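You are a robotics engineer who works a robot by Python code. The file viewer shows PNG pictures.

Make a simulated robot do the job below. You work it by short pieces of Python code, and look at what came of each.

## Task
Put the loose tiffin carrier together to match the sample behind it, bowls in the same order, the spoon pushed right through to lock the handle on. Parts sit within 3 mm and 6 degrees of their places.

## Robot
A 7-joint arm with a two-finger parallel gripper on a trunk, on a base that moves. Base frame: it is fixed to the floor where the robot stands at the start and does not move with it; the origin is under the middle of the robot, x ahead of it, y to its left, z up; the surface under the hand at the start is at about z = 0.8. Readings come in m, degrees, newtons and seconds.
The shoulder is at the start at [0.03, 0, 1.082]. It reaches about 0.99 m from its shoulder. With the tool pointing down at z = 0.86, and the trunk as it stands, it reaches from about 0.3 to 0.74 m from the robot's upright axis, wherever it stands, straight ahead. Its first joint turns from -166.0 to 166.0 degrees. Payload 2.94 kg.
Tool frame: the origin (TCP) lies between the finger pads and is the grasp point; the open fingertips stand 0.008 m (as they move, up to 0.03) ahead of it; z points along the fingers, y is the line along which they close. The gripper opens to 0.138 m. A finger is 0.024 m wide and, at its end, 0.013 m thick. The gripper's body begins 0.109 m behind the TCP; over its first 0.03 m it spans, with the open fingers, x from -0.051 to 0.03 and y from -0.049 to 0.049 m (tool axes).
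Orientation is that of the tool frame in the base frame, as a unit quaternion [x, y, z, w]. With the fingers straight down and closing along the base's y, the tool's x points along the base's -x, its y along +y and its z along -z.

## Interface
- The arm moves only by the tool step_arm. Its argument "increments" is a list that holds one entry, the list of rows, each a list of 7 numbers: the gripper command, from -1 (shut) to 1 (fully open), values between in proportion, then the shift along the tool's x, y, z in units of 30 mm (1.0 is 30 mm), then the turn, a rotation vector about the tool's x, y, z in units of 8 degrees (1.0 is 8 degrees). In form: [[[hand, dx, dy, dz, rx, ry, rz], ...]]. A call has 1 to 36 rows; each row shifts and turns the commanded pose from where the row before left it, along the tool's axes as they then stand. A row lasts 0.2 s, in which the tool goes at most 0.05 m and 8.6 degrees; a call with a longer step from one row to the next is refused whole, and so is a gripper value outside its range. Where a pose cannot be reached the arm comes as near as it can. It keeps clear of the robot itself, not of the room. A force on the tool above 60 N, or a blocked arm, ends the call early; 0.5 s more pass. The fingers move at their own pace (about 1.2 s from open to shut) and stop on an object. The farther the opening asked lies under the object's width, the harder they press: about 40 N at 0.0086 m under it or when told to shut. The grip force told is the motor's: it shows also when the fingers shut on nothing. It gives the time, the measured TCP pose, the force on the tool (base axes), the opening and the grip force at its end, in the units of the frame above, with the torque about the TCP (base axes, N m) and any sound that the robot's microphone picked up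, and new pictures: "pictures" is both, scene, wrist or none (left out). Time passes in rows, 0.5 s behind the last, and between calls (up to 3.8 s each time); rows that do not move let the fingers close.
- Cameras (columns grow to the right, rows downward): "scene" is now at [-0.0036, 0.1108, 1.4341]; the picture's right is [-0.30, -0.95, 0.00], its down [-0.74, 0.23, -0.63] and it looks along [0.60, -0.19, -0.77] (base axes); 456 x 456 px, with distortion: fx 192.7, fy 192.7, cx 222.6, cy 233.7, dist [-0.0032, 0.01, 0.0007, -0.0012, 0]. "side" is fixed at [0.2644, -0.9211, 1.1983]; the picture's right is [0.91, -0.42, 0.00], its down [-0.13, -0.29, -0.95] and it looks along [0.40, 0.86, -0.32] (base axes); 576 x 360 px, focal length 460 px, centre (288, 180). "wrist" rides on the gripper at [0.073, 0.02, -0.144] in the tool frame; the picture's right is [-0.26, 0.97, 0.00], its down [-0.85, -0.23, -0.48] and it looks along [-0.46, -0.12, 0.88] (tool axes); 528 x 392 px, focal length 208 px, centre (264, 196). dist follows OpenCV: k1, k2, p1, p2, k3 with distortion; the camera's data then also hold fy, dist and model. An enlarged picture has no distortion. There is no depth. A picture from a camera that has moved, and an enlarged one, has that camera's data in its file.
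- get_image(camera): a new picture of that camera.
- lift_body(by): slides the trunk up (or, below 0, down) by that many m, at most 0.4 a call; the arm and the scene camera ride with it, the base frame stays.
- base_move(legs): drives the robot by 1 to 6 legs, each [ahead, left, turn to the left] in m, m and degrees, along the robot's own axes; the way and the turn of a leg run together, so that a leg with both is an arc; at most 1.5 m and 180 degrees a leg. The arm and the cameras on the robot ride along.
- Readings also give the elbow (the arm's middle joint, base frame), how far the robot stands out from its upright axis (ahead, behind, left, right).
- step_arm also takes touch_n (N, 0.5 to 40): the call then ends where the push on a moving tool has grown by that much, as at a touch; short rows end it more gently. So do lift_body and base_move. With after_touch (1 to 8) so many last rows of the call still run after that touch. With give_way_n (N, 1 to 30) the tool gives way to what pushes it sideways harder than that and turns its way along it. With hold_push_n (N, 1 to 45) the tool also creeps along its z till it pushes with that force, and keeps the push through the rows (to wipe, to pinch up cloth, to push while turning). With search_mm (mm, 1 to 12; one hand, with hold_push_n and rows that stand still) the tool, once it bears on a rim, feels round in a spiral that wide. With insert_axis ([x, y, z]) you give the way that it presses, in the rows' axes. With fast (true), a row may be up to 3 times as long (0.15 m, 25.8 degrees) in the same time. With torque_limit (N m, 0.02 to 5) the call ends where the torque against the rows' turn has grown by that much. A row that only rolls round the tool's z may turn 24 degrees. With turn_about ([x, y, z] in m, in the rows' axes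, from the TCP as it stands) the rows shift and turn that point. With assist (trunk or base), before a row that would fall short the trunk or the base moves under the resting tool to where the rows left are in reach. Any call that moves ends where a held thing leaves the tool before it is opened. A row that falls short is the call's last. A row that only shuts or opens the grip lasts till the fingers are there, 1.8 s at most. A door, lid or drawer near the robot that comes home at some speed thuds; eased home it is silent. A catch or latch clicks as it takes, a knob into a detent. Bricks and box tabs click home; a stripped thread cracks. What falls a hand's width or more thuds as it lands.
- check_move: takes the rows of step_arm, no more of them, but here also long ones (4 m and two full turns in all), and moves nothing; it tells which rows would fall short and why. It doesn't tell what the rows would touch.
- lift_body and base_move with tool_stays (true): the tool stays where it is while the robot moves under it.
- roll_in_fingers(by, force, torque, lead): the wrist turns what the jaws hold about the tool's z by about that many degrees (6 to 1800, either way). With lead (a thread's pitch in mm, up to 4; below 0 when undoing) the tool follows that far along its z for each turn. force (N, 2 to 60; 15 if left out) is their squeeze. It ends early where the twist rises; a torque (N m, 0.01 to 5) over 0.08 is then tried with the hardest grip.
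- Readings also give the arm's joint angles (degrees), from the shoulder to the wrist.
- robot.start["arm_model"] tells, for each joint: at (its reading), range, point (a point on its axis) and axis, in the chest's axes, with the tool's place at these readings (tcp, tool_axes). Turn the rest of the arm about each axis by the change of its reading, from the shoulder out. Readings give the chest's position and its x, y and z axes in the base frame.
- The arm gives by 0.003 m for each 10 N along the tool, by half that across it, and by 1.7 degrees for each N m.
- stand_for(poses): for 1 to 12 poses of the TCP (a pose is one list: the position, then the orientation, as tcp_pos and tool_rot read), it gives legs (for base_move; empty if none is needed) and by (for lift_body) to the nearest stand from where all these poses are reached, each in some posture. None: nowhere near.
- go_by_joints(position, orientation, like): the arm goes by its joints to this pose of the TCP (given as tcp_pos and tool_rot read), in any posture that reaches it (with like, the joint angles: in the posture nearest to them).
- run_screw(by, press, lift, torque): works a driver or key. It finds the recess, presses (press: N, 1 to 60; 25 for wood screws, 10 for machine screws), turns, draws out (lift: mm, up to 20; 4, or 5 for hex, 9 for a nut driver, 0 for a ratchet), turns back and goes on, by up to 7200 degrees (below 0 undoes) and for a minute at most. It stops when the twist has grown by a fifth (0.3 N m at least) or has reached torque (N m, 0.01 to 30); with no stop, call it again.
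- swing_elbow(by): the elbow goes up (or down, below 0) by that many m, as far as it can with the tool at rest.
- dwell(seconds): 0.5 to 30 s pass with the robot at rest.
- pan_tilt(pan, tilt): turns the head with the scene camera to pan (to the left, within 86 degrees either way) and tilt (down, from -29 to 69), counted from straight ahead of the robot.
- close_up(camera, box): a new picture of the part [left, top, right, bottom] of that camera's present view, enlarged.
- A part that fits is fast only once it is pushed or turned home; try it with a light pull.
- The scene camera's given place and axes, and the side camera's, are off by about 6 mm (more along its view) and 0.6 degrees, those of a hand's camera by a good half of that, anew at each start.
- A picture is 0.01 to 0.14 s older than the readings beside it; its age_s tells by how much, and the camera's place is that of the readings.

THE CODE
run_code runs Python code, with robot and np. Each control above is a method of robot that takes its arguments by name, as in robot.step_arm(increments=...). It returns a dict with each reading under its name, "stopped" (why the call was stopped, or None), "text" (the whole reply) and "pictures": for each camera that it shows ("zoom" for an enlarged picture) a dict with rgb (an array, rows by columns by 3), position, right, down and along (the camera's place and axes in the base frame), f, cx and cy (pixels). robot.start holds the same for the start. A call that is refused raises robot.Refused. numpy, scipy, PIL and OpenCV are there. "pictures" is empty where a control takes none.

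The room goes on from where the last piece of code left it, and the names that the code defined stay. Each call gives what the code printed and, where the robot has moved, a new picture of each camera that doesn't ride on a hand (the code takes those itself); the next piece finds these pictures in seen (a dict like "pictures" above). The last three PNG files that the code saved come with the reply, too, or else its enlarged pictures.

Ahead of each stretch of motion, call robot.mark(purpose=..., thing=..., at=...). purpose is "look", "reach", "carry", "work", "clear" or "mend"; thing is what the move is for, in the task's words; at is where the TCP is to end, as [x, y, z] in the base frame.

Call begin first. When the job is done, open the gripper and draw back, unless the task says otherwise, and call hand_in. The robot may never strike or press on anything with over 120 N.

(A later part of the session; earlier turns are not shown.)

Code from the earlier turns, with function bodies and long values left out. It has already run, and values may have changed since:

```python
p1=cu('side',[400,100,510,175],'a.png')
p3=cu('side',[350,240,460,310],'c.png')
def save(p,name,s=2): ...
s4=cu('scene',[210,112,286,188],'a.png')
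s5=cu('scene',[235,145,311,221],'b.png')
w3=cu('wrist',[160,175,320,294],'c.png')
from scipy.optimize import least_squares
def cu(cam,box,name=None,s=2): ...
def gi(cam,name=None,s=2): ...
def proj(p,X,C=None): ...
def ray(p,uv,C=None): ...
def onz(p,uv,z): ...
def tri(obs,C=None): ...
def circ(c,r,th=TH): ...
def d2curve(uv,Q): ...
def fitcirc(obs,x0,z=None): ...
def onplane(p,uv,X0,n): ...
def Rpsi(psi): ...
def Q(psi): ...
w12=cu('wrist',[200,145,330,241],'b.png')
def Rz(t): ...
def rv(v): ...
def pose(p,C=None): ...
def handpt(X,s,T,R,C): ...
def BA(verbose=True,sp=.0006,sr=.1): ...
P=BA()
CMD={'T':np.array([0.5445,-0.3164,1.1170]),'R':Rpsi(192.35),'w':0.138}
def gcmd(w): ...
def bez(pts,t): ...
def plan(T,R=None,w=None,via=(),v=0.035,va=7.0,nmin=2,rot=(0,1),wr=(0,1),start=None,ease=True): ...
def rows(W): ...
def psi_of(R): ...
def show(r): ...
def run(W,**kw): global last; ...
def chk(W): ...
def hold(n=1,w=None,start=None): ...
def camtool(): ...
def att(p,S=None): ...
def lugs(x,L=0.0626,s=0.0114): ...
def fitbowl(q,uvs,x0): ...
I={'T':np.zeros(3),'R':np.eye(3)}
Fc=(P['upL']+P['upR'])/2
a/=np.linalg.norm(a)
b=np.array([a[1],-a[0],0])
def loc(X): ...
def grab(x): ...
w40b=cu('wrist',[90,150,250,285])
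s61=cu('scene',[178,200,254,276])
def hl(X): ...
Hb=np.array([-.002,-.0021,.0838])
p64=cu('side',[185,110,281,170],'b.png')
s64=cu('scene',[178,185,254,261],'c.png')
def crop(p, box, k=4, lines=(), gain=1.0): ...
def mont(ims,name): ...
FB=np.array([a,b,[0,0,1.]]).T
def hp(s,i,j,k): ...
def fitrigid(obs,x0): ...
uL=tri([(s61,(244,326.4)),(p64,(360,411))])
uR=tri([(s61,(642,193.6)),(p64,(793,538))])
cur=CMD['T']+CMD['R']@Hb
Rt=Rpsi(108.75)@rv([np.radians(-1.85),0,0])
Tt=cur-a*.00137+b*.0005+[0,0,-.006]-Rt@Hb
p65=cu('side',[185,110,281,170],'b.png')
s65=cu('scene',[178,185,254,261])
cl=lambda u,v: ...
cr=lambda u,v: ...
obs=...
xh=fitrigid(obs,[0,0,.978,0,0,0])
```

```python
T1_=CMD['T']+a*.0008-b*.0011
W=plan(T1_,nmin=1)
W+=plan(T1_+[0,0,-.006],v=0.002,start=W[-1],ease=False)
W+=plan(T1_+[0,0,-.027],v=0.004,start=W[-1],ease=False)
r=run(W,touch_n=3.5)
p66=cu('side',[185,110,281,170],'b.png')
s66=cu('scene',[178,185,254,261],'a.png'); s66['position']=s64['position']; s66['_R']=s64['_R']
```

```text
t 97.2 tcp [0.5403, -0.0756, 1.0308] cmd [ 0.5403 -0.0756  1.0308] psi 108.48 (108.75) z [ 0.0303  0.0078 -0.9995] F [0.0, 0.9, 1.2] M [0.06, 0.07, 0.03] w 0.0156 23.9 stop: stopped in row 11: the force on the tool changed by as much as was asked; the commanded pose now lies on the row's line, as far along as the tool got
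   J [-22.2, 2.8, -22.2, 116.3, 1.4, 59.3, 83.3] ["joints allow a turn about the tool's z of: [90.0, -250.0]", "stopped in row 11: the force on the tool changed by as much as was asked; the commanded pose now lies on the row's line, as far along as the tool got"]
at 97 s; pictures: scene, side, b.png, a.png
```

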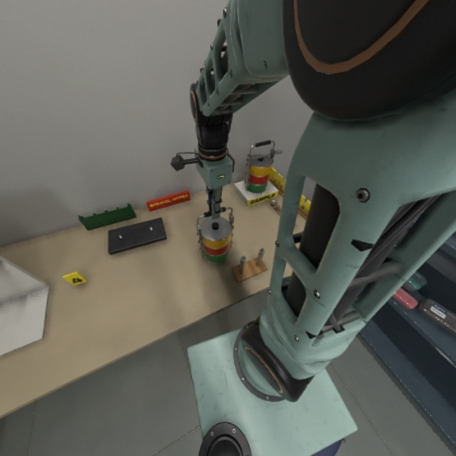

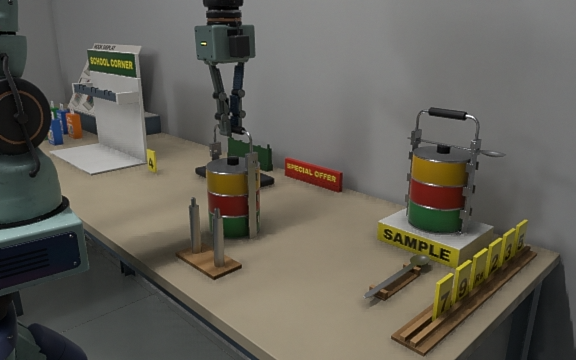

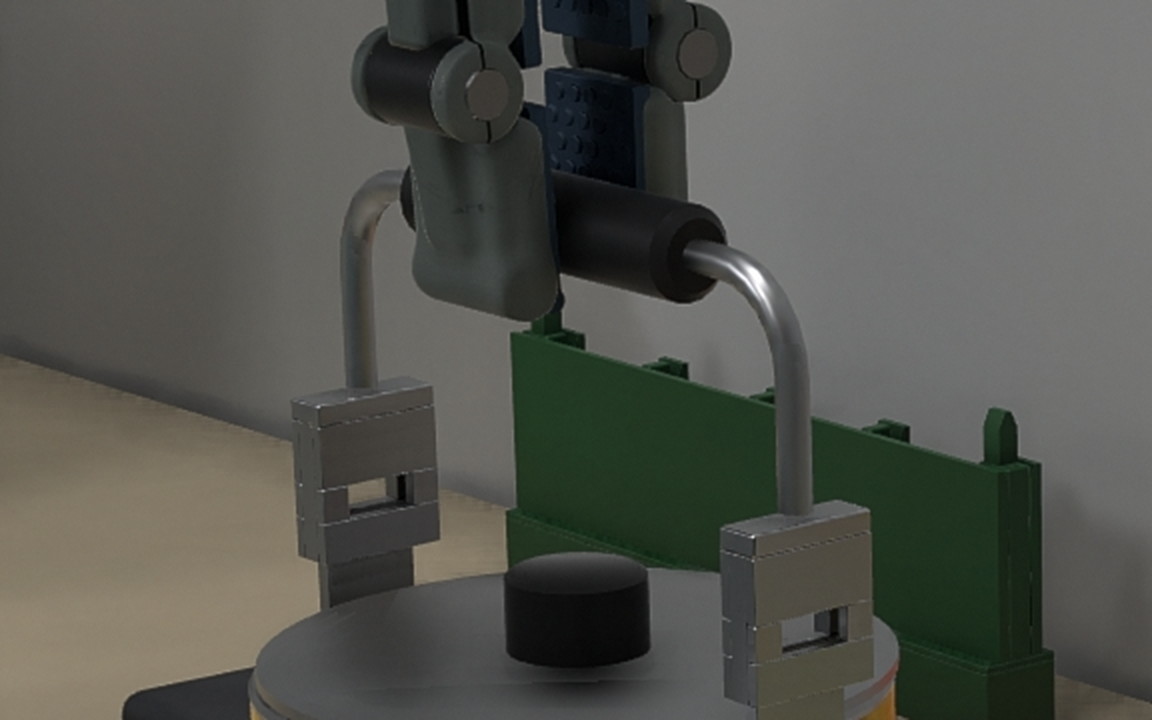

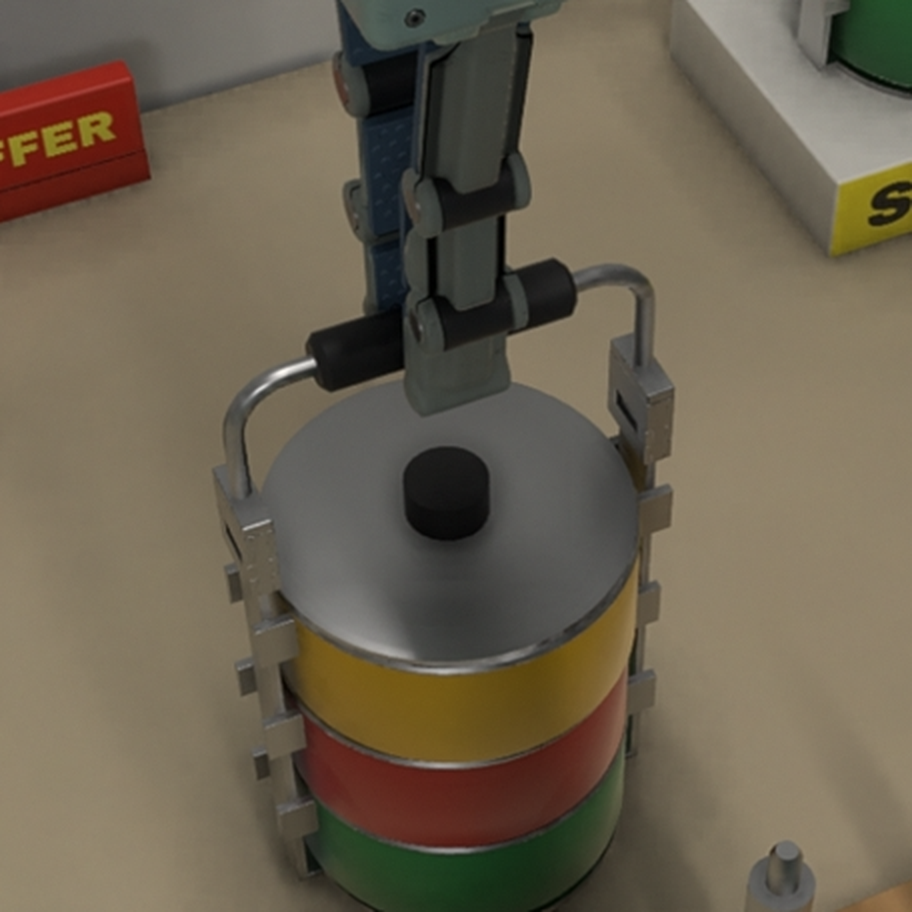

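```python
CMD['T']=np.array([T1_[0],T1_[1],1.0308])
tip=P['sptip']; sb=tri([(p3,(729,204)),(s5,(331,389)),(w3,(632,654)),(w12,(387,614))]); print(tip,sb)
u=(tip-sb)*[1,1,0]; print(np.linalg.norm(u)); u/=np.linalg.norm(u); v=np.array([u[1],-u[0],0]); psiS=np.degrees(np.arctan2(u[1],u[0]))%360; print(psiS)
def sl(X): d=np.array(X)-sb; return np.round(np.array([d@u,d@v,X[2]])*1000,1)
print('w12 handle',[sl(onz(w12,uv,.816)) for uv in [(128,166),(141,161),(132,193),(163,182),(346,573),(376,560)]])
print('w12 bowl',[sl(onz(w12,uv,.815)) for uv in [(335,600),(342,628),(432,600),(440,632),(405,669),(420,665)]])
print('p3 top',[sl(onz(p3,uv,.816)) for uv in [(151,581),(172,590),(168,554),(226,576),(641,237),(697,254)]])
print('p3 edge',[sl(onplane(p3,uv,sb-v*.005,v)) for uv in [(226,576),(226,588),(450,422),(450,434),(697,254),(697,265)]])
# sample
sL=tri([(p1,(211,281)),(s4,(339,293))]); sR=tri([(p1,(785,379)),(s4,(556,213))]); Sc=(sL+sR)/2; as_=(sL-sR)*[1,1,0]; as_/=np.linalg.norm(as_); bs=np.array([as_[1],-as_[0],0])
def ss(X): d=np.array(X)-Sc; return np.round(np.array([d@as_,d@bs,d[2]])*1000,1)
print('sample',Sc,[ss(onplane(p1,uv,Sc,bs)) for uv in [(123,360),(123,371),(1070,527),(950,482),(950,550),(828,492)]])
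print('sample from spoon bowl',sl(Sc))
save(w40b,'a.png')
p67=cu('side',[440,130,536,190],'b.png')
```

```text
[ 0.626  -0.4242  0.8148] [ 0.7798 -0.3679  0.8157]
0.1638047719562698
200.13652934569546
w12 handle [array([164.5,  -2.2, 816. ]), array([164.3,   1.8, 816. ]), array([157.1,  -5.1, 816. ]), array([156.6,   4.4, 816. ]), array([ 19.5,  -5.1, 816. ]), array([ 20.3,   5.6, 816. ])]
w12 bowl [array([ 11. , -13.2, 815. ]), array([  0.3, -15.9, 815. ]), array([ -1. ,  15.2, 815. ]), array([-13.3,  12.5, 815. ]), array([-22.4,  -4. , 815. ]), array([-22.8,   1.1, 815. ])]
p3 top [array([165.6,   0.7, 816. ]), array([165.3,  -2.9, 816. ]), array([157.8,   3.2, 816. ]), array([156.7,  -6.3, 816. ]), array([ 21.8,   4.1, 816. ]), array([ 20.4,  -5.6, 816. ])]
p3 edge [array([154.7,  -5. , 814.5]), array([154.4,  -5. , 812.4]), array([ 94.5,  -5. , 815. ]), array([ 94.2,  -5. , 812.8]), array([ 19.3,  -5. , 815.4]), array([ 18.9,  -5. , 813.2])]
sample [ 0.8743 -0.2989  1.0167] [array([ 76.2,   0. , -18.7]), array([ 76. ,   0. , -20.9]), array([-111.3,    0. ,  -17.4]), array([-89.9,   0. , -13.3]), array([-91.7,   0. , -25.5]), array([-68.8,  -0. , -19.1])]
sample from spoon bowl [-112.5   32.2 1016.7]
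at 97 s; pictures: a.png, b.png
```

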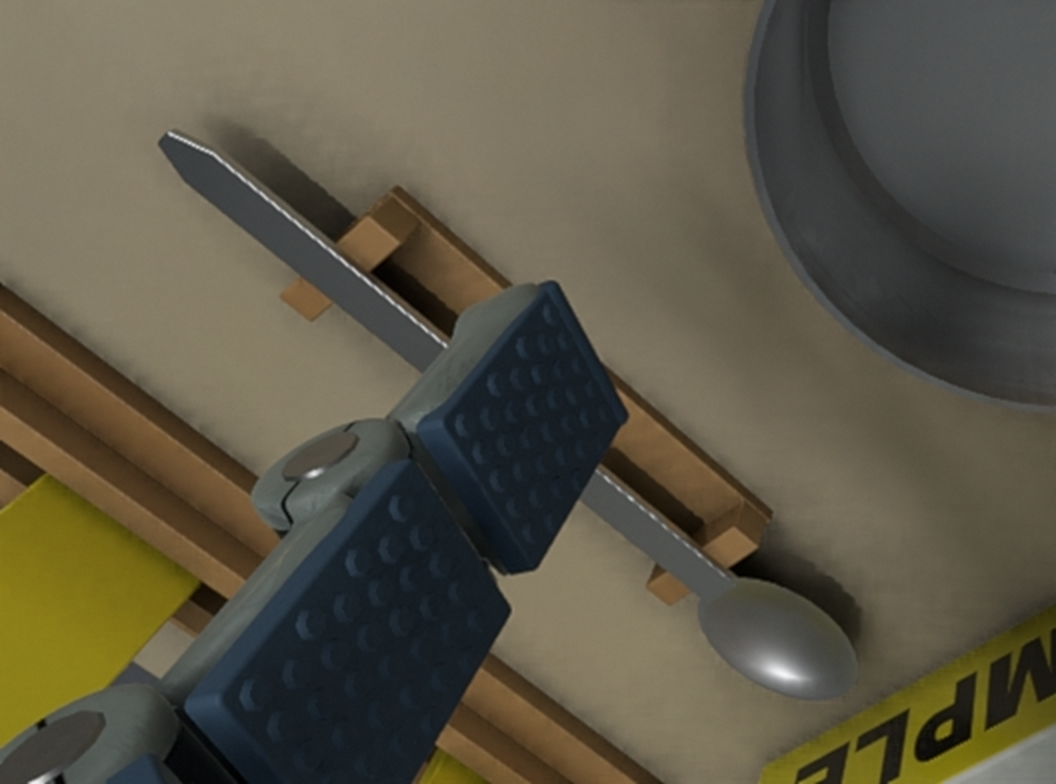

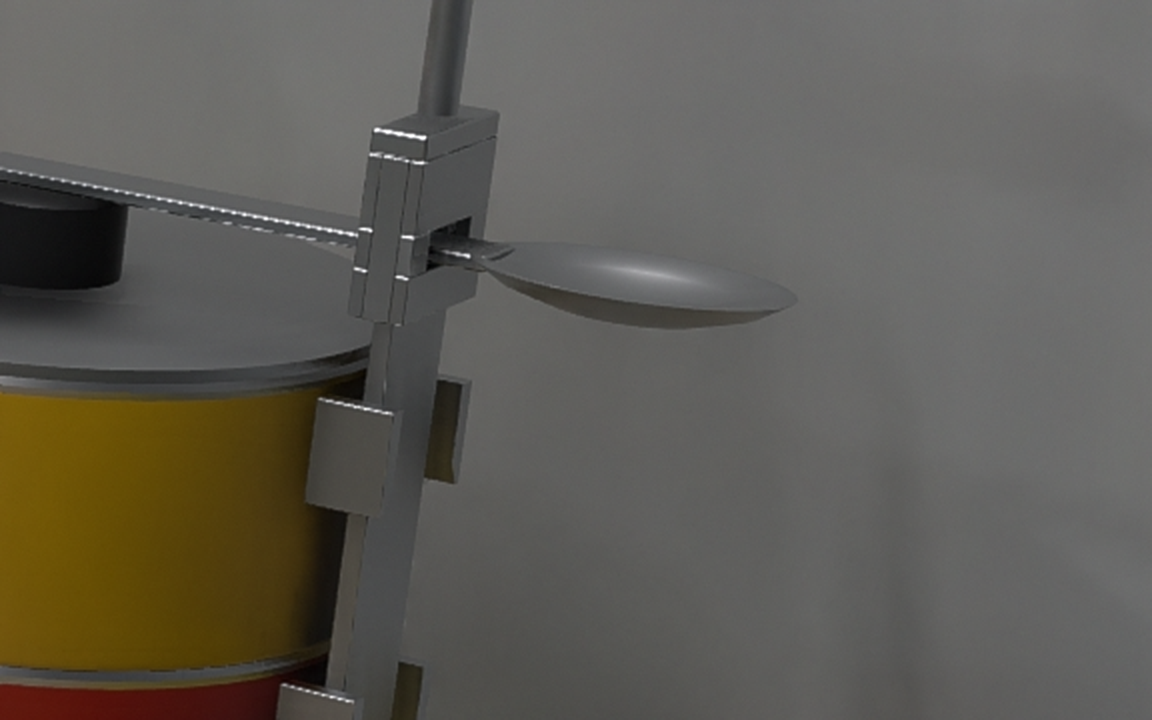

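```python
robot.mark(purpose='clear',thing='handle',at=[float(Fc[0]),float(Fc[1]),1.065])
W=hold(2,0.052)
W+=plan([CMD['T'][0],CMD['T'][1],1.065],v=0.03,start=W[-1],nmin=3)
r=run(W)
Tg=sb+u*.003
robot.mark(purpose='reach',thing='spoon',at=[float(Tg[0]),float(Tg[1]),0.836])
W=plan([Tg[0],Tg[1],0.872],Rpsi(psiS),via=[[.58,-.11,1.11],[Tg[0]-.03,Tg[1]-.01,1.07],[Tg[0]-.005,Tg[1],0.97]],rot=(.03,.88),va=8.2)
print(np.array([np.r_[sl(p['T']),psi_of(p['R'])] for p in W])); chk(W)
r=run(W)
w70=cu('wrist',[84,0,444,267],'a.png'); S70=dict(CMD)
p70=cu('side',[350,220,478,305],'b.png')
p71=cu('side',[185,125,281,185],'c.png')
s71=cu('scene',[178,185,254,261])
```

```text
t 99.1 tcp [0.5392, -0.0747, 1.065] cmd [ 0.5393 -0.0751  1.065 ] psi 108.48 (108.75) z [ 0.0303  0.0078 -0.9995] F [-0.3, -0.2, -0.3] M [-0.01, 0.0, 0.0] w 0.0524 0.0 stop: None
   J [-22.3, 0.6, -21.8, 112.6, 0.4, 65.0, 84.2] ["joints allow a turn about the tool's z of: [80.0, -250.0]"]
[[ 123.      353.6    1068.2     108.75  ]
 [ 117.4     339.6    1074.5     110.3028]
 [ 109.      314.     1079.7     116.2754]
 [  99.6     282.5    1081.5     123.4426]
 [  90.7     250.8    1080.3     130.6101]
 [  81.9     219.3    1076.9     137.7778]
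 [  73.1     188.     1071.3     144.9457]
 [  64.4     157.2    1063.6     152.1137]
 [  55.6     127.1    1053.6     159.2817]
 [  46.7      98.     1040.9     166.4496]
 [  37.8      70.5    1025.      173.6174]
 [  29.       45.7    1005.3     180.785 ]
 [  20.5      25.1     981.1     187.9525]
 [  13.2      10.6     952.5     195.1196]
 [   7.6       2.9     921.1     200.1365]
 [   4.5       0.5     893.9     200.1365]
 [   3.3       0.1     877.5     200.1365]
 [   3.        0.      872.      200.1365]]
18 rows; every row is in reach
t 103.2 tcp [0.7772, -0.3687, 0.8723] cmd [ 0.777  -0.3689  0.872 ] psi 199.92 (200.14) z [-0.0063  0.0009 -1.    ] F [-0.1, 0.3, -0.9] M [-0.03, -0.01, -0.04] w 0.0524 0.2 stop: None
   J [24.6, 55.3, -13.2, 60.7, 11.9, 65.4, -44.8] ["joints allow a turn about the tool's z of: [240.0, -150.0]"]
at 103 s; pictures: scene, side, a.png, b.png, c.png
```

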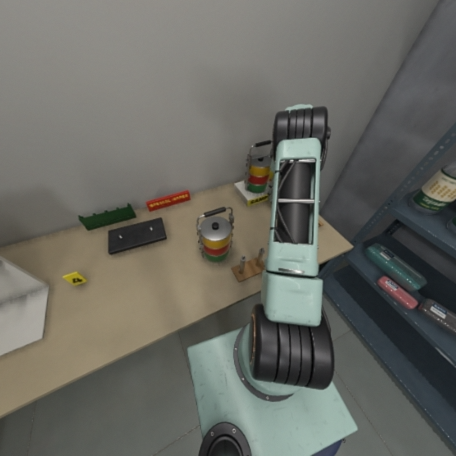

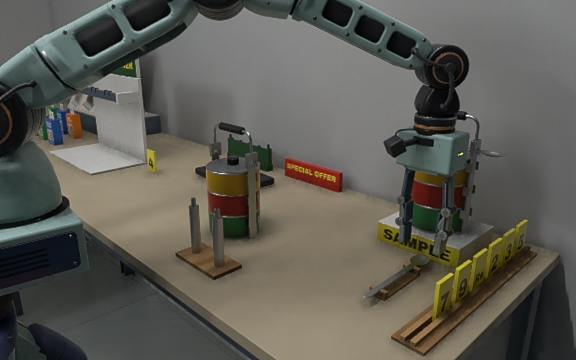

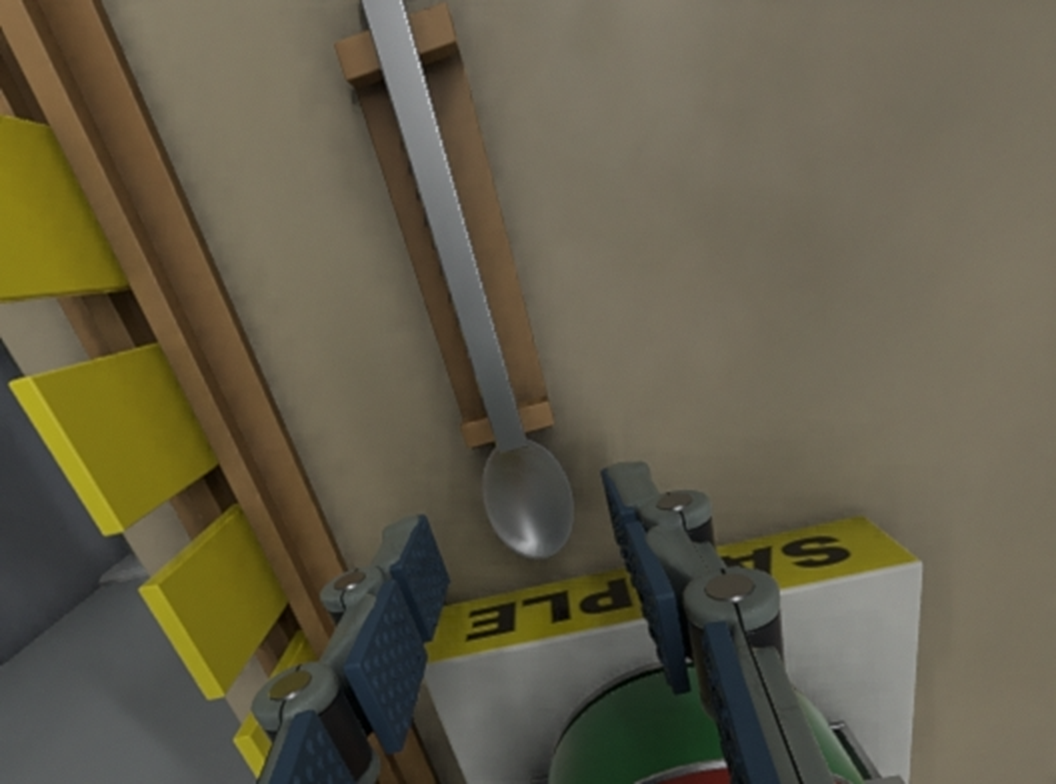

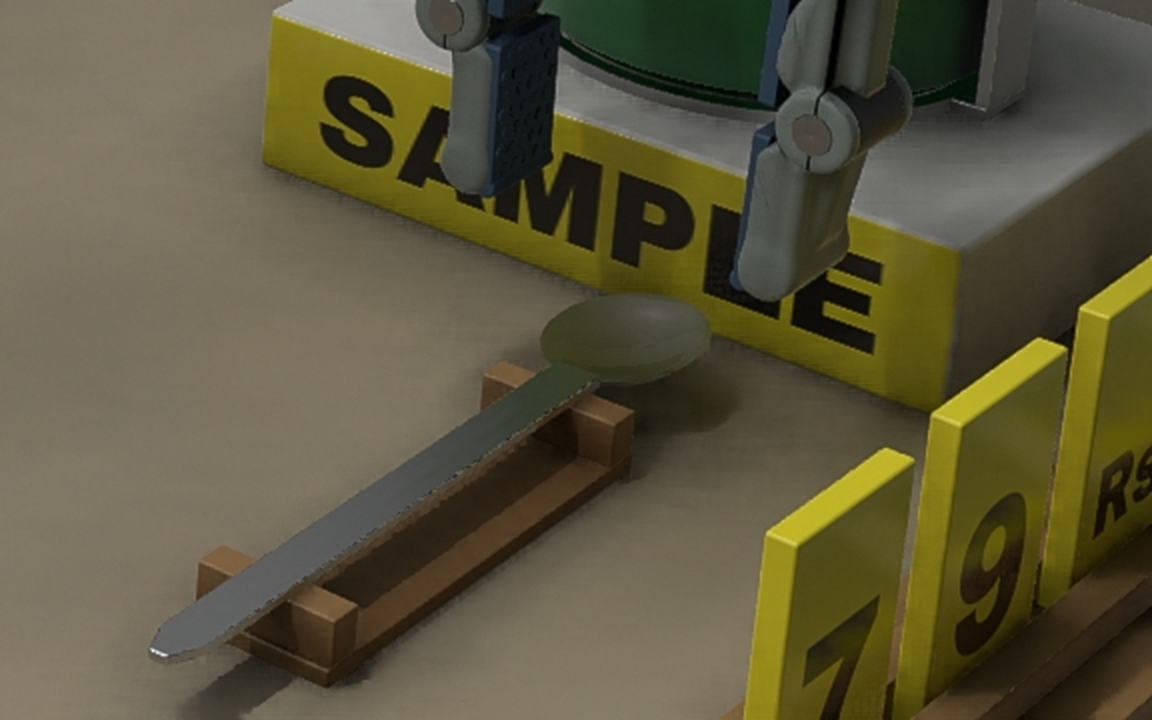

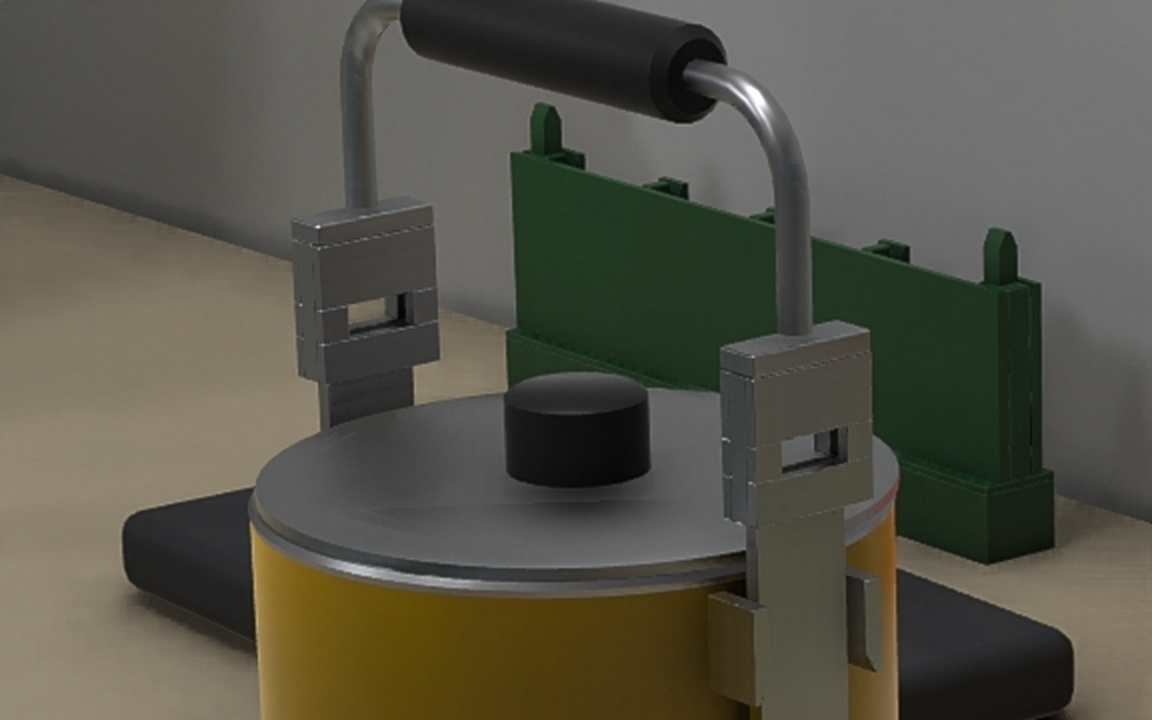

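```python
q=att(w70)
print('handle',[sl(onz(q,uv,.816)) for uv in [(364,2),(402,2),(497,452),(526,443)]])
print('bowl',[sl(onz(q,uv,.815)) for uv in [(483,490),(486,512),(571,486),(574,506),(541,557)]])
print('block',[sl(onz(q,uv,.8135)) for uv in [(469,447),(553,424)]])
print('pins',[sl(onplane(p70,uv,sb+u*.0166,u)) for uv in [(447,17),(811,134)]],'tips',[sl(onplane(p70,uv,sb+u*.015,u)) for uv in [(491,197),(732,287)]])
print('side bowl',sl(onplane(p70,(626,339),sb,u)),'table',sl(onplane(p70,(629,478),sb+u*.025,u)))
```

```text
handle [array([135.3,  -3.8, 816. ]), array([132.9,   5.1, 816. ]), array([ 19.8,  -4.3, 816. ]), array([ 20.2,   5.8, 816. ])]
bowl [array([  8. , -12.8, 815. ]), array([ -0.1, -14.1, 815. ]), array([  1.6,  16.6, 815. ]), array([ -5.8,  16. , 815. ]), array([-22.1,  -0. , 815. ])]
block [array([ 23.1, -13.1, 813.5]), array([ 23.3,  15.7, 813.5])]
pins [array([ 16.6,  37.9, 880.7]), array([ 16.6, -41.8, 880.8])] tips [array([ 15. ,  25.2, 844. ]), array([ 15. , -28.7, 843. ])]
side bowl [  0.   -0.1 815.2] table [ 25.  -16.4 799.6]
at 103 s; pictures: none, as the robot has not moved
```

```python
Tg=sb+u*.002+v*.0012; Tg[2]=0.8345
W=plan(Tg,v=0.012)
W+=hold(1,0.042,W[-1])+hold(1,0.035,W[-1])+hold(1,0.0315,W[-1])+hold(1,0.028,W[-1])+hold(2,0.0240,W[-1])
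r=run(W)
w72=cu('wrist',[84,0,444,267],'a.png')
p72=cu('side',[350,220,478,305],'b.png')
```

```text
t 106.6 tcp [0.7775, -0.3653, 0.8352] cmd [ 0.7775 -0.3674  0.8345] psi 199.92 (200.14) z [-0.0043  0.0013 -1.    ] F [-0.6, -0.3, 0.2] M [-0.02, 0.02, 0.03] w 0.0296 19.5 stop: None
   J [24.5, 58.0, -12.6, 62.0, 12.1, 61.3, -44.7] ['mean force: [-0.06, 0.12, -0.11]', "joints allow a turn about the tool's z of: [240.0, -150.0]"]
at 107 s; pictures: scene, side, a.png, b.png
```

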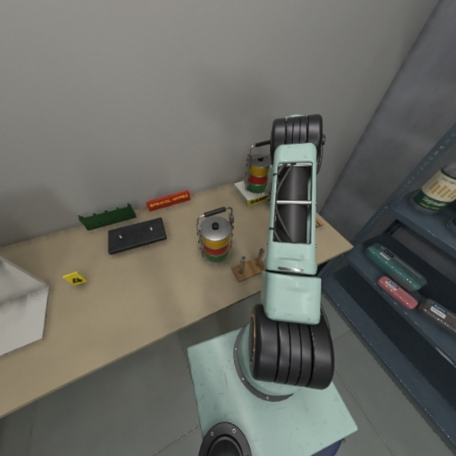

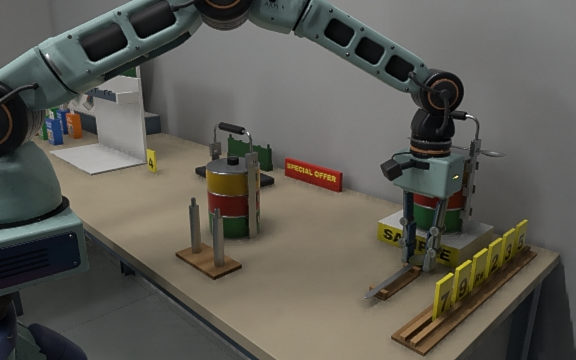

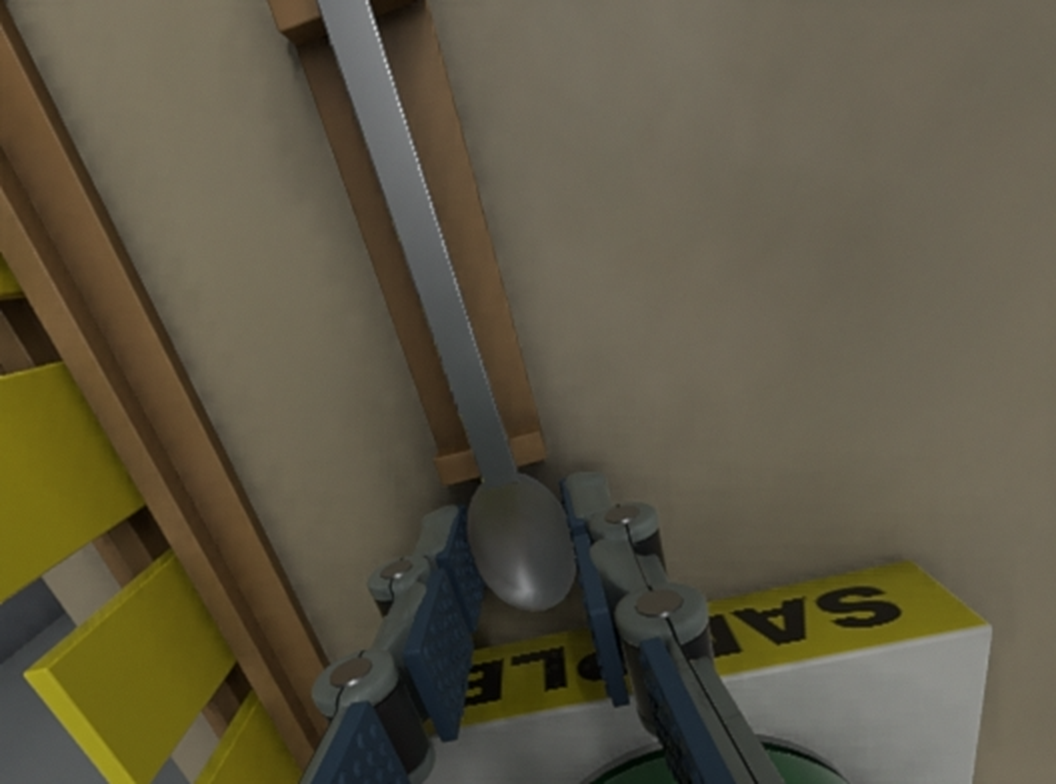

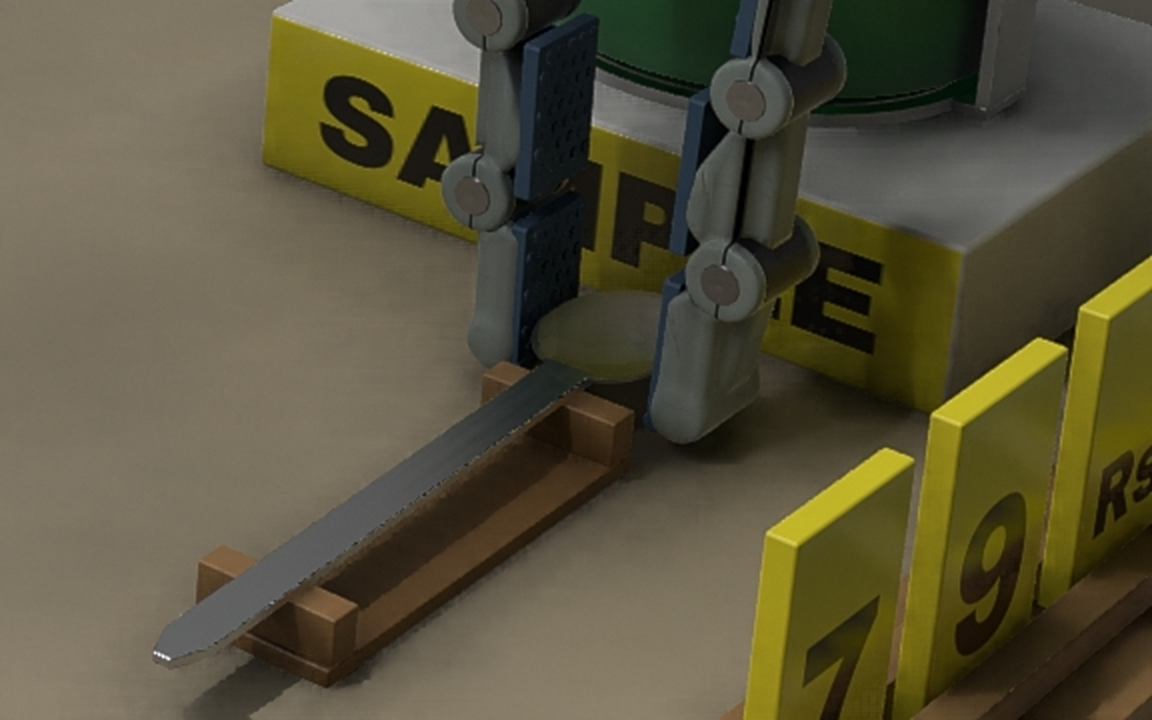

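```python
Tend=Fc-a*.087
robot.mark(purpose='carry',thing='spoon',at=[float((Fc-a*.235)[0]),float((Fc-a*.235)[1]),0.978])
W=hold(1,0.0205)
W+=plan(CMD['T']+[0,0,.03]+u*.004,v=0.012,start=W[-1])
r=run(W)
w73=cu('wrist',[84,0,444,267],'a.png')
p73=cu('side',[350,220,478,305],'b.png')
```

```text
t 108.0 tcp [0.7739, -0.3682, 0.8651] cmd [ 0.7738 -0.3688  0.8645] psi 199.92 (200.14) z [-0.0043  0.0013 -1.    ] F [-0.9, 0.3, 0.4] M [0.03, -0.02, -0.03] w 0.0282 28.3 stop: None
   J [23.9, 55.4, -14.5, 62.1, 13.2, 64.1, -45.6] ["joints allow a turn about the tool's z of: [240.0, -150.0]"]
at 108 s; pictures: scene, side, a.png, b.png
```

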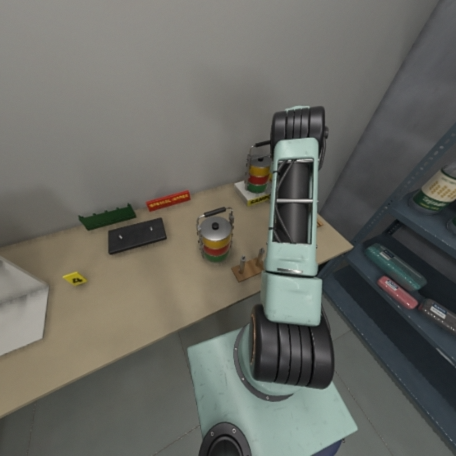

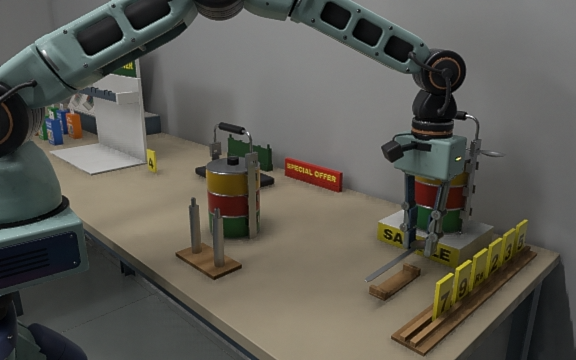

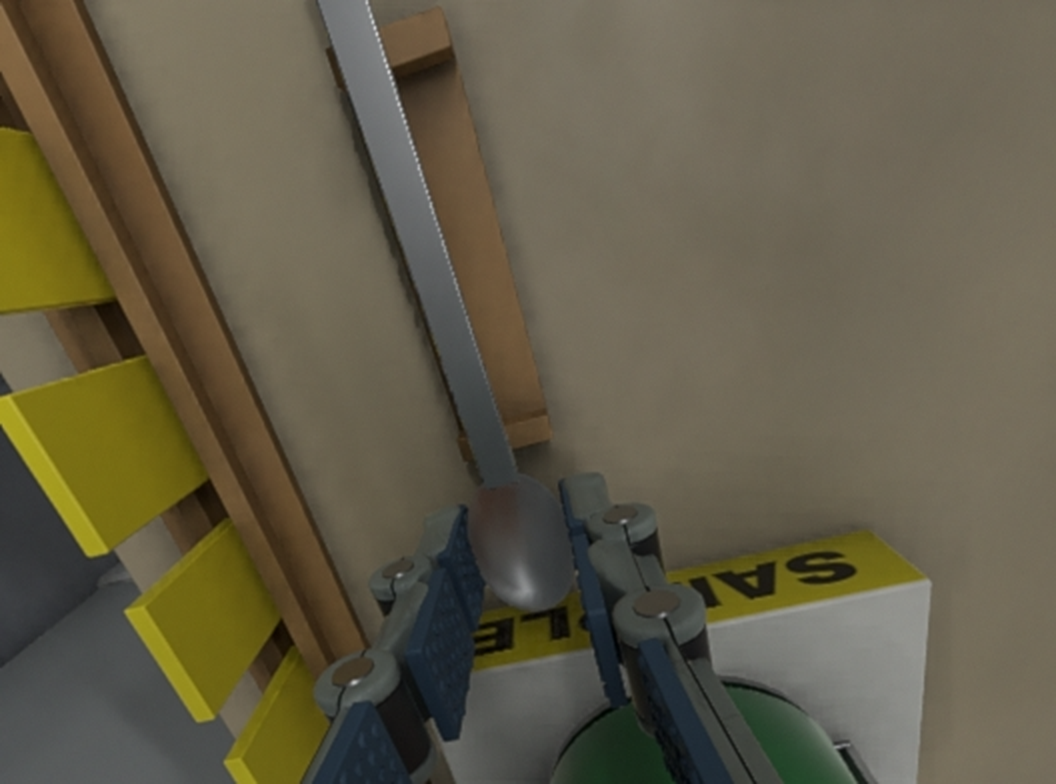

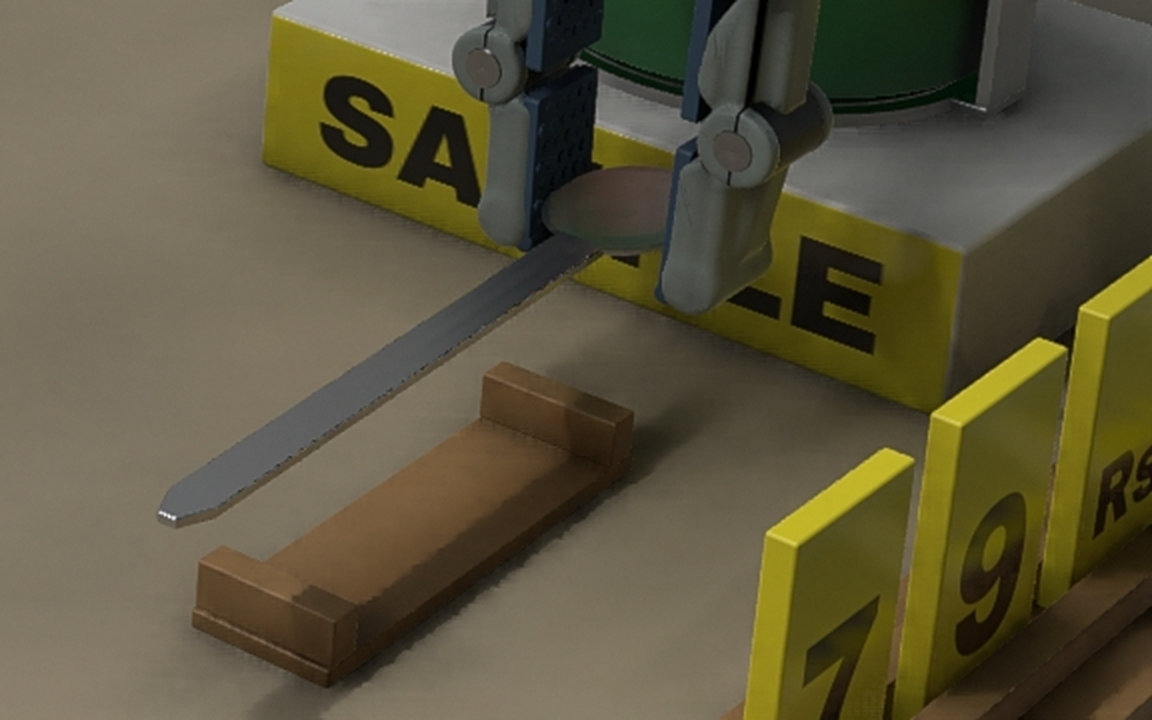

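```python
qt=att(w73,I)
E=np.array([onz(qt,uv,.019) for uv in [(317,2),(366,2),(482,488),(517,479)]]); print(E*1000)
d=E[:2].mean(0)-E[2:].mean(0); yaw_t=np.arctan2(d[1],d[0]); print(np.degrees(yaw_t))
St=E[2:].mean(0)+d/np.linalg.norm(d)*.145; St[2]=.0202; print('tip in tool',St,proj(p73,CMD['T']+CMD['R']@St))
s71['position']=s64['position']; s71['_R']=s64['_R']
def sockwire(x):
    X=lambda m: np.array([Fc[0],Fc[1],0])+FB@(x[:3]+rv(x[3:])@m)
    L=[]
    for s in (1,-1):
        for k in (0,1): L.append(([X(hp(s,i,j,k)) for i,j in ((1,1),(1,-1),(-1,-1),(-1,1),(1,1))],(255,0,0)))
    return L
mont([crop(s71,(195,450,305,630),5,gain=1.4),crop(s71,(590,320,700,500),5,gain=1.4)],'a.png')
mont([crop(p71,(280,250,450,420),3,gain=1.6),crop(p71,(710,390,880,560),3,gain=1.6)],'b.png')
```

```text
[[123.395   -8.0498  19.    ]
 [120.9157   1.2298  19.    ]
 [ 18.668   -6.3708  19.    ]
 [ 18.6724   3.6302  19.    ]]
-1.1291450057686299
tip in tool [ 0.1636 -0.0042  0.0202] [162.6017 523.7222]
at 108 s; pictures: a.png, b.png
```

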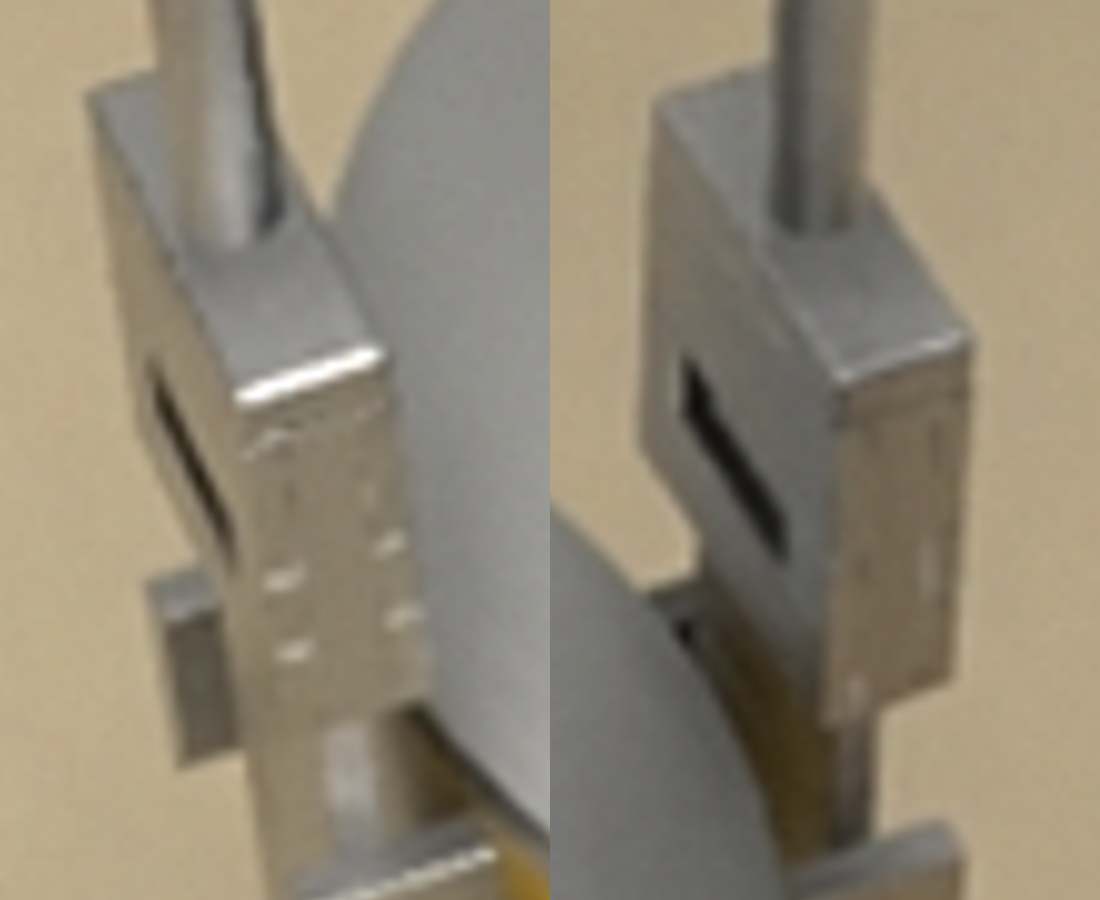

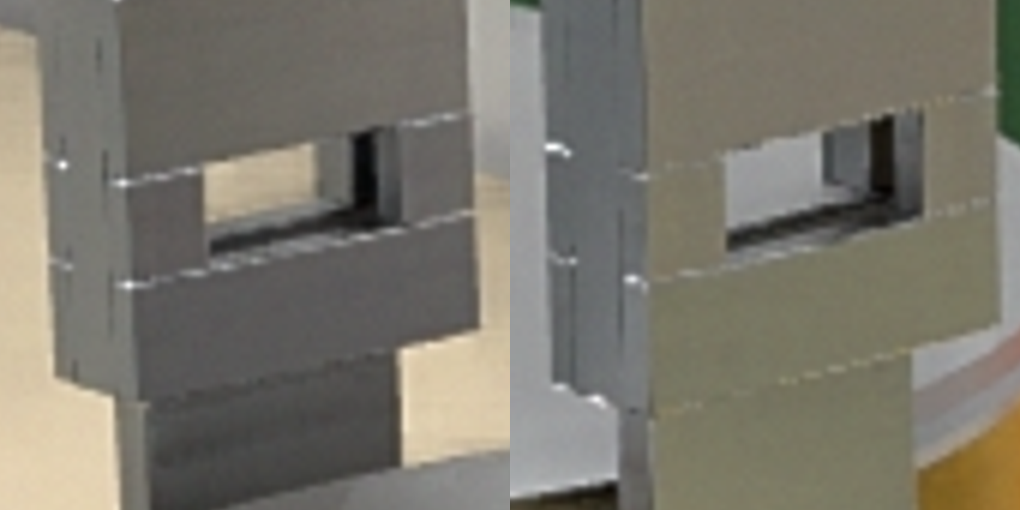

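```python
cl=lambda u,v:(195+u/5,450+v/5); cr=lambda u,v:(590+(u-550)/5,320+v/5)
obs=[(s71,hp(1,1,1,1),cl(85,93)),(s71,hp(1,1,-1,1),cl(234,400)),(s71,hp(1,-1,-1,1),cl(388,349)),(s71,hp(1,-1,-1,0),cl(435,697)),
(s71,hp(-1,1,1,1),cr(653,101)),(s71,hp(-1,1,-1,1),cr(838,380)),(s71,hp(-1,-1,-1,1),cr(975,332)),(s71,hp(-1,-1,-1,0),cr(954,683)),(s71,hp(-1,1,1,0),cr(639,446)),
(p71,hp(1,1,-1,1),(291,220)),(p71,hp(1,-1,-1,1),(318,227)),(p71,hp(1,-1,1,1),(432,204)),(p71,hp(1,-1,1,0),(440,359)),(p71,hp(1,-1,-1,0),(326,384)),(p71,hp(1,1,-1,0),(298.5,375.5)),
(p71,hp(-1,1,-1,1),(720,347)),(p71,hp(-1,-1,-1,1),(753,356)),(p71,hp(-1,-1,1,1),(870,329)),(p71,hp(-1,-1,1,0),(873.5,497.5)),(p71,hp(-1,-1,-1,0),(758,527.5)),(p71,hp(-1,1,-1,0),(724,518))]
xh=fitrigid(obs,[0,0,.948,0,0,0])
W3=lambda l: np.array([Fc[0],Fc[1],0])+FB@np.array(l)
fL=W3(xh[:3]+rv(xh[3:])@hp(1,-1,0,.36)); fR=W3(xh[:3]+rv(xh[3:])@hp(-1,-1,0,.36))
SL=np.array([onplane(p71,(280+x_/3,250+y_/3),fL,a) for x_,y_ in [(203,166),(397,124),(208,268),(402,226)]])
SR=np.array([onplane(p71,(710+(x_-510)/3,390+y_/3),fR,a) for x_,y_ in [(725,155),(922,107),(727,266),(924,215)]])
print([loc(X) for X in SL],[loc(X) for X in SR]); slotL=SL.mean(0); slotR=SR.mean(0); print(loc(slotL),loc(slotR))
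ax=(slotL-slotR)*[1,1,0]; ax/=np.linalg.norm(ax); psiX=np.degrees(np.arctan2(ax[1],ax[0])); print(psiX)
Rt=Rpsi(psiX+np.degrees(yaw_t)); print(Rt@[np.cos(yaw_t),np.sin(yaw_t),0],ax)
Tt=slotR-ax*.010-Rt@St
T=CMD['T']
W=plan(Tt,Rt,via=[T+[-.02,-.008,.09],Tt-ax*.075+b*.03+[0,0,.005],Tt-ax*.05],rot=(.12,.85),va=7.5,v=.03)
print(np.array([np.r_[loc(p['T']),loc(p['T']+p['R']@St),np.linalg.norm((p['T']-Sc)[:2])] for p in W])); chk(W)
print(loc(P['postR']),loc(P['postL']))
```

```text
[ -1.03   0.58 947.66] [-0.0607  0.0252  0.1609] [-0.1 -0.2  0.9  1.4 -0.7  2.  -1.  -0.6 -0.1 -0.5  1.   0.8  0.1  1.6 -0.3 -0.3  0.3 -0.9 -0.3 -0.9 -0.1  0.2  1.4  0.9 -0.1  0.1 -0.5 -0.2  0.
 -0.6  0.4  0.2 -0.2  0.9  1.   1.2  0.3 -0.3 -1.2 -0.8  0.7 -2. ]
[array([ 53.2,  -6. , 960.6]), array([ 53.2,   7.6, 960.7]), array([ 53.2,  -6. , 954.6]), array([ 53.2,   7.6, 954.6])] [array([-63.3,  -6.2, 960.5]), array([-63.3,   7.2, 960.5]), array([-63.3,  -6.3, 954.5]), array([-63.3,   7.2, 954.6])]
[ 53.2   0.8 957.6] [-63.3   0.5 957.5]
108.54770010729234
[-0.3181  0.9481  0.    ] [-0.3181  0.9481  0.    ]
[[-352.8     126.6     866.8    -361.1     -36.9     846.6       0.123 ]
 [-352.7     124.7     873.5    -361.      -38.8     853.3       0.1247]
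 [-352.2     121.      884.5    -360.5     -42.5     864.3       0.1282]
 [-350.8     115.6     897.2    -349.3     -48.1     877.        0.1331]
 [-348.7     109.      909.3    -325.9     -53.1     889.1       0.139 ]
 [-345.7     101.5     920.7    -302.      -56.3     900.5       0.1458]
 [-341.9      93.1     931.2    -278.1     -57.6     911.        0.1534]
 [-337.4      84.      940.7    -254.6     -57.2     920.5       0.1619]
 [-332.2      74.2     949.1    -231.7     -55.      928.9       0.1711]
 [-326.2      64.1     956.5    -209.7     -50.9     936.3       0.1808]
 [-319.4      53.7     962.9    -189.      -45.2     942.7       0.1911]
 [-311.8      43.2     968.1    -169.6     -37.9     947.9       0.2017]
 [-303.3      33.      972.2    -151.8     -29.      952.        0.2124]
 [-293.7      23.3     975.1    -135.4     -18.4     954.9       0.2229]
 [-282.9      14.7     976.9    -120.6      -6.1     956.7       0.2329]
 [-270.9       7.8     977.8    -107.2       7.3     957.6       0.2418]
 [-257.7       3.3     977.9     -94.        2.7     957.7       0.2491]
 [-246.3       1.4     977.8     -82.6       0.9     957.6       0.254 ]
 [-239.3       1.      977.7     -75.6       0.5     957.5       0.2564]
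 [-237.        1.      977.7     -73.3       0.5     957.5       0.2571]]
20 rows; every row is in reach
[-114.1 -121.6  913. ] [ -43.8 -121.9  913. ]
at 108 s; pictures: scene, side
```

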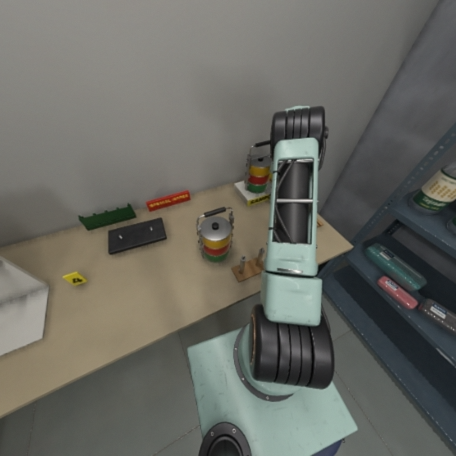

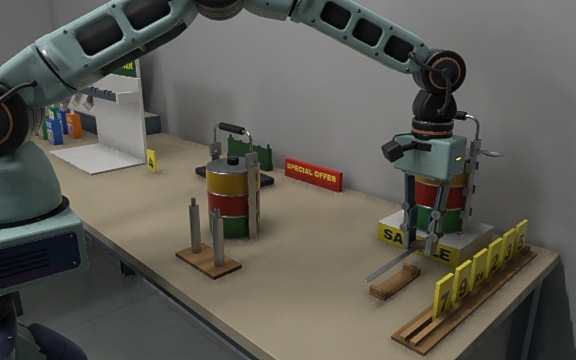

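```python
r=run(W)
p74=cu('side',[215,130,375,230],'a.png')
s74=cu('scene',[205,170,305,270],'b.png')
w74=gi('wrist','c.png')
```

```text
t 112.3 tcp [0.6176, -0.2976, 0.9765] cmd [ 0.6172 -0.2996  0.9777] psi 107.41 (107.42) z [-0.0052 -0.0037 -1.    ] F [0.3, 0.7, -1.0] M [-0.06, -0.04, 0.0] w 0.0282 28.8 stop: None
   J [-2.2, 25.1, -39.9, 102.1, 18.0, 59.7, 40.7] ["joints allow a turn about the tool's z of: [170.0, -230.0]"]
at 112 s; pictures: scene, side, a.png, b.png, c.png
```

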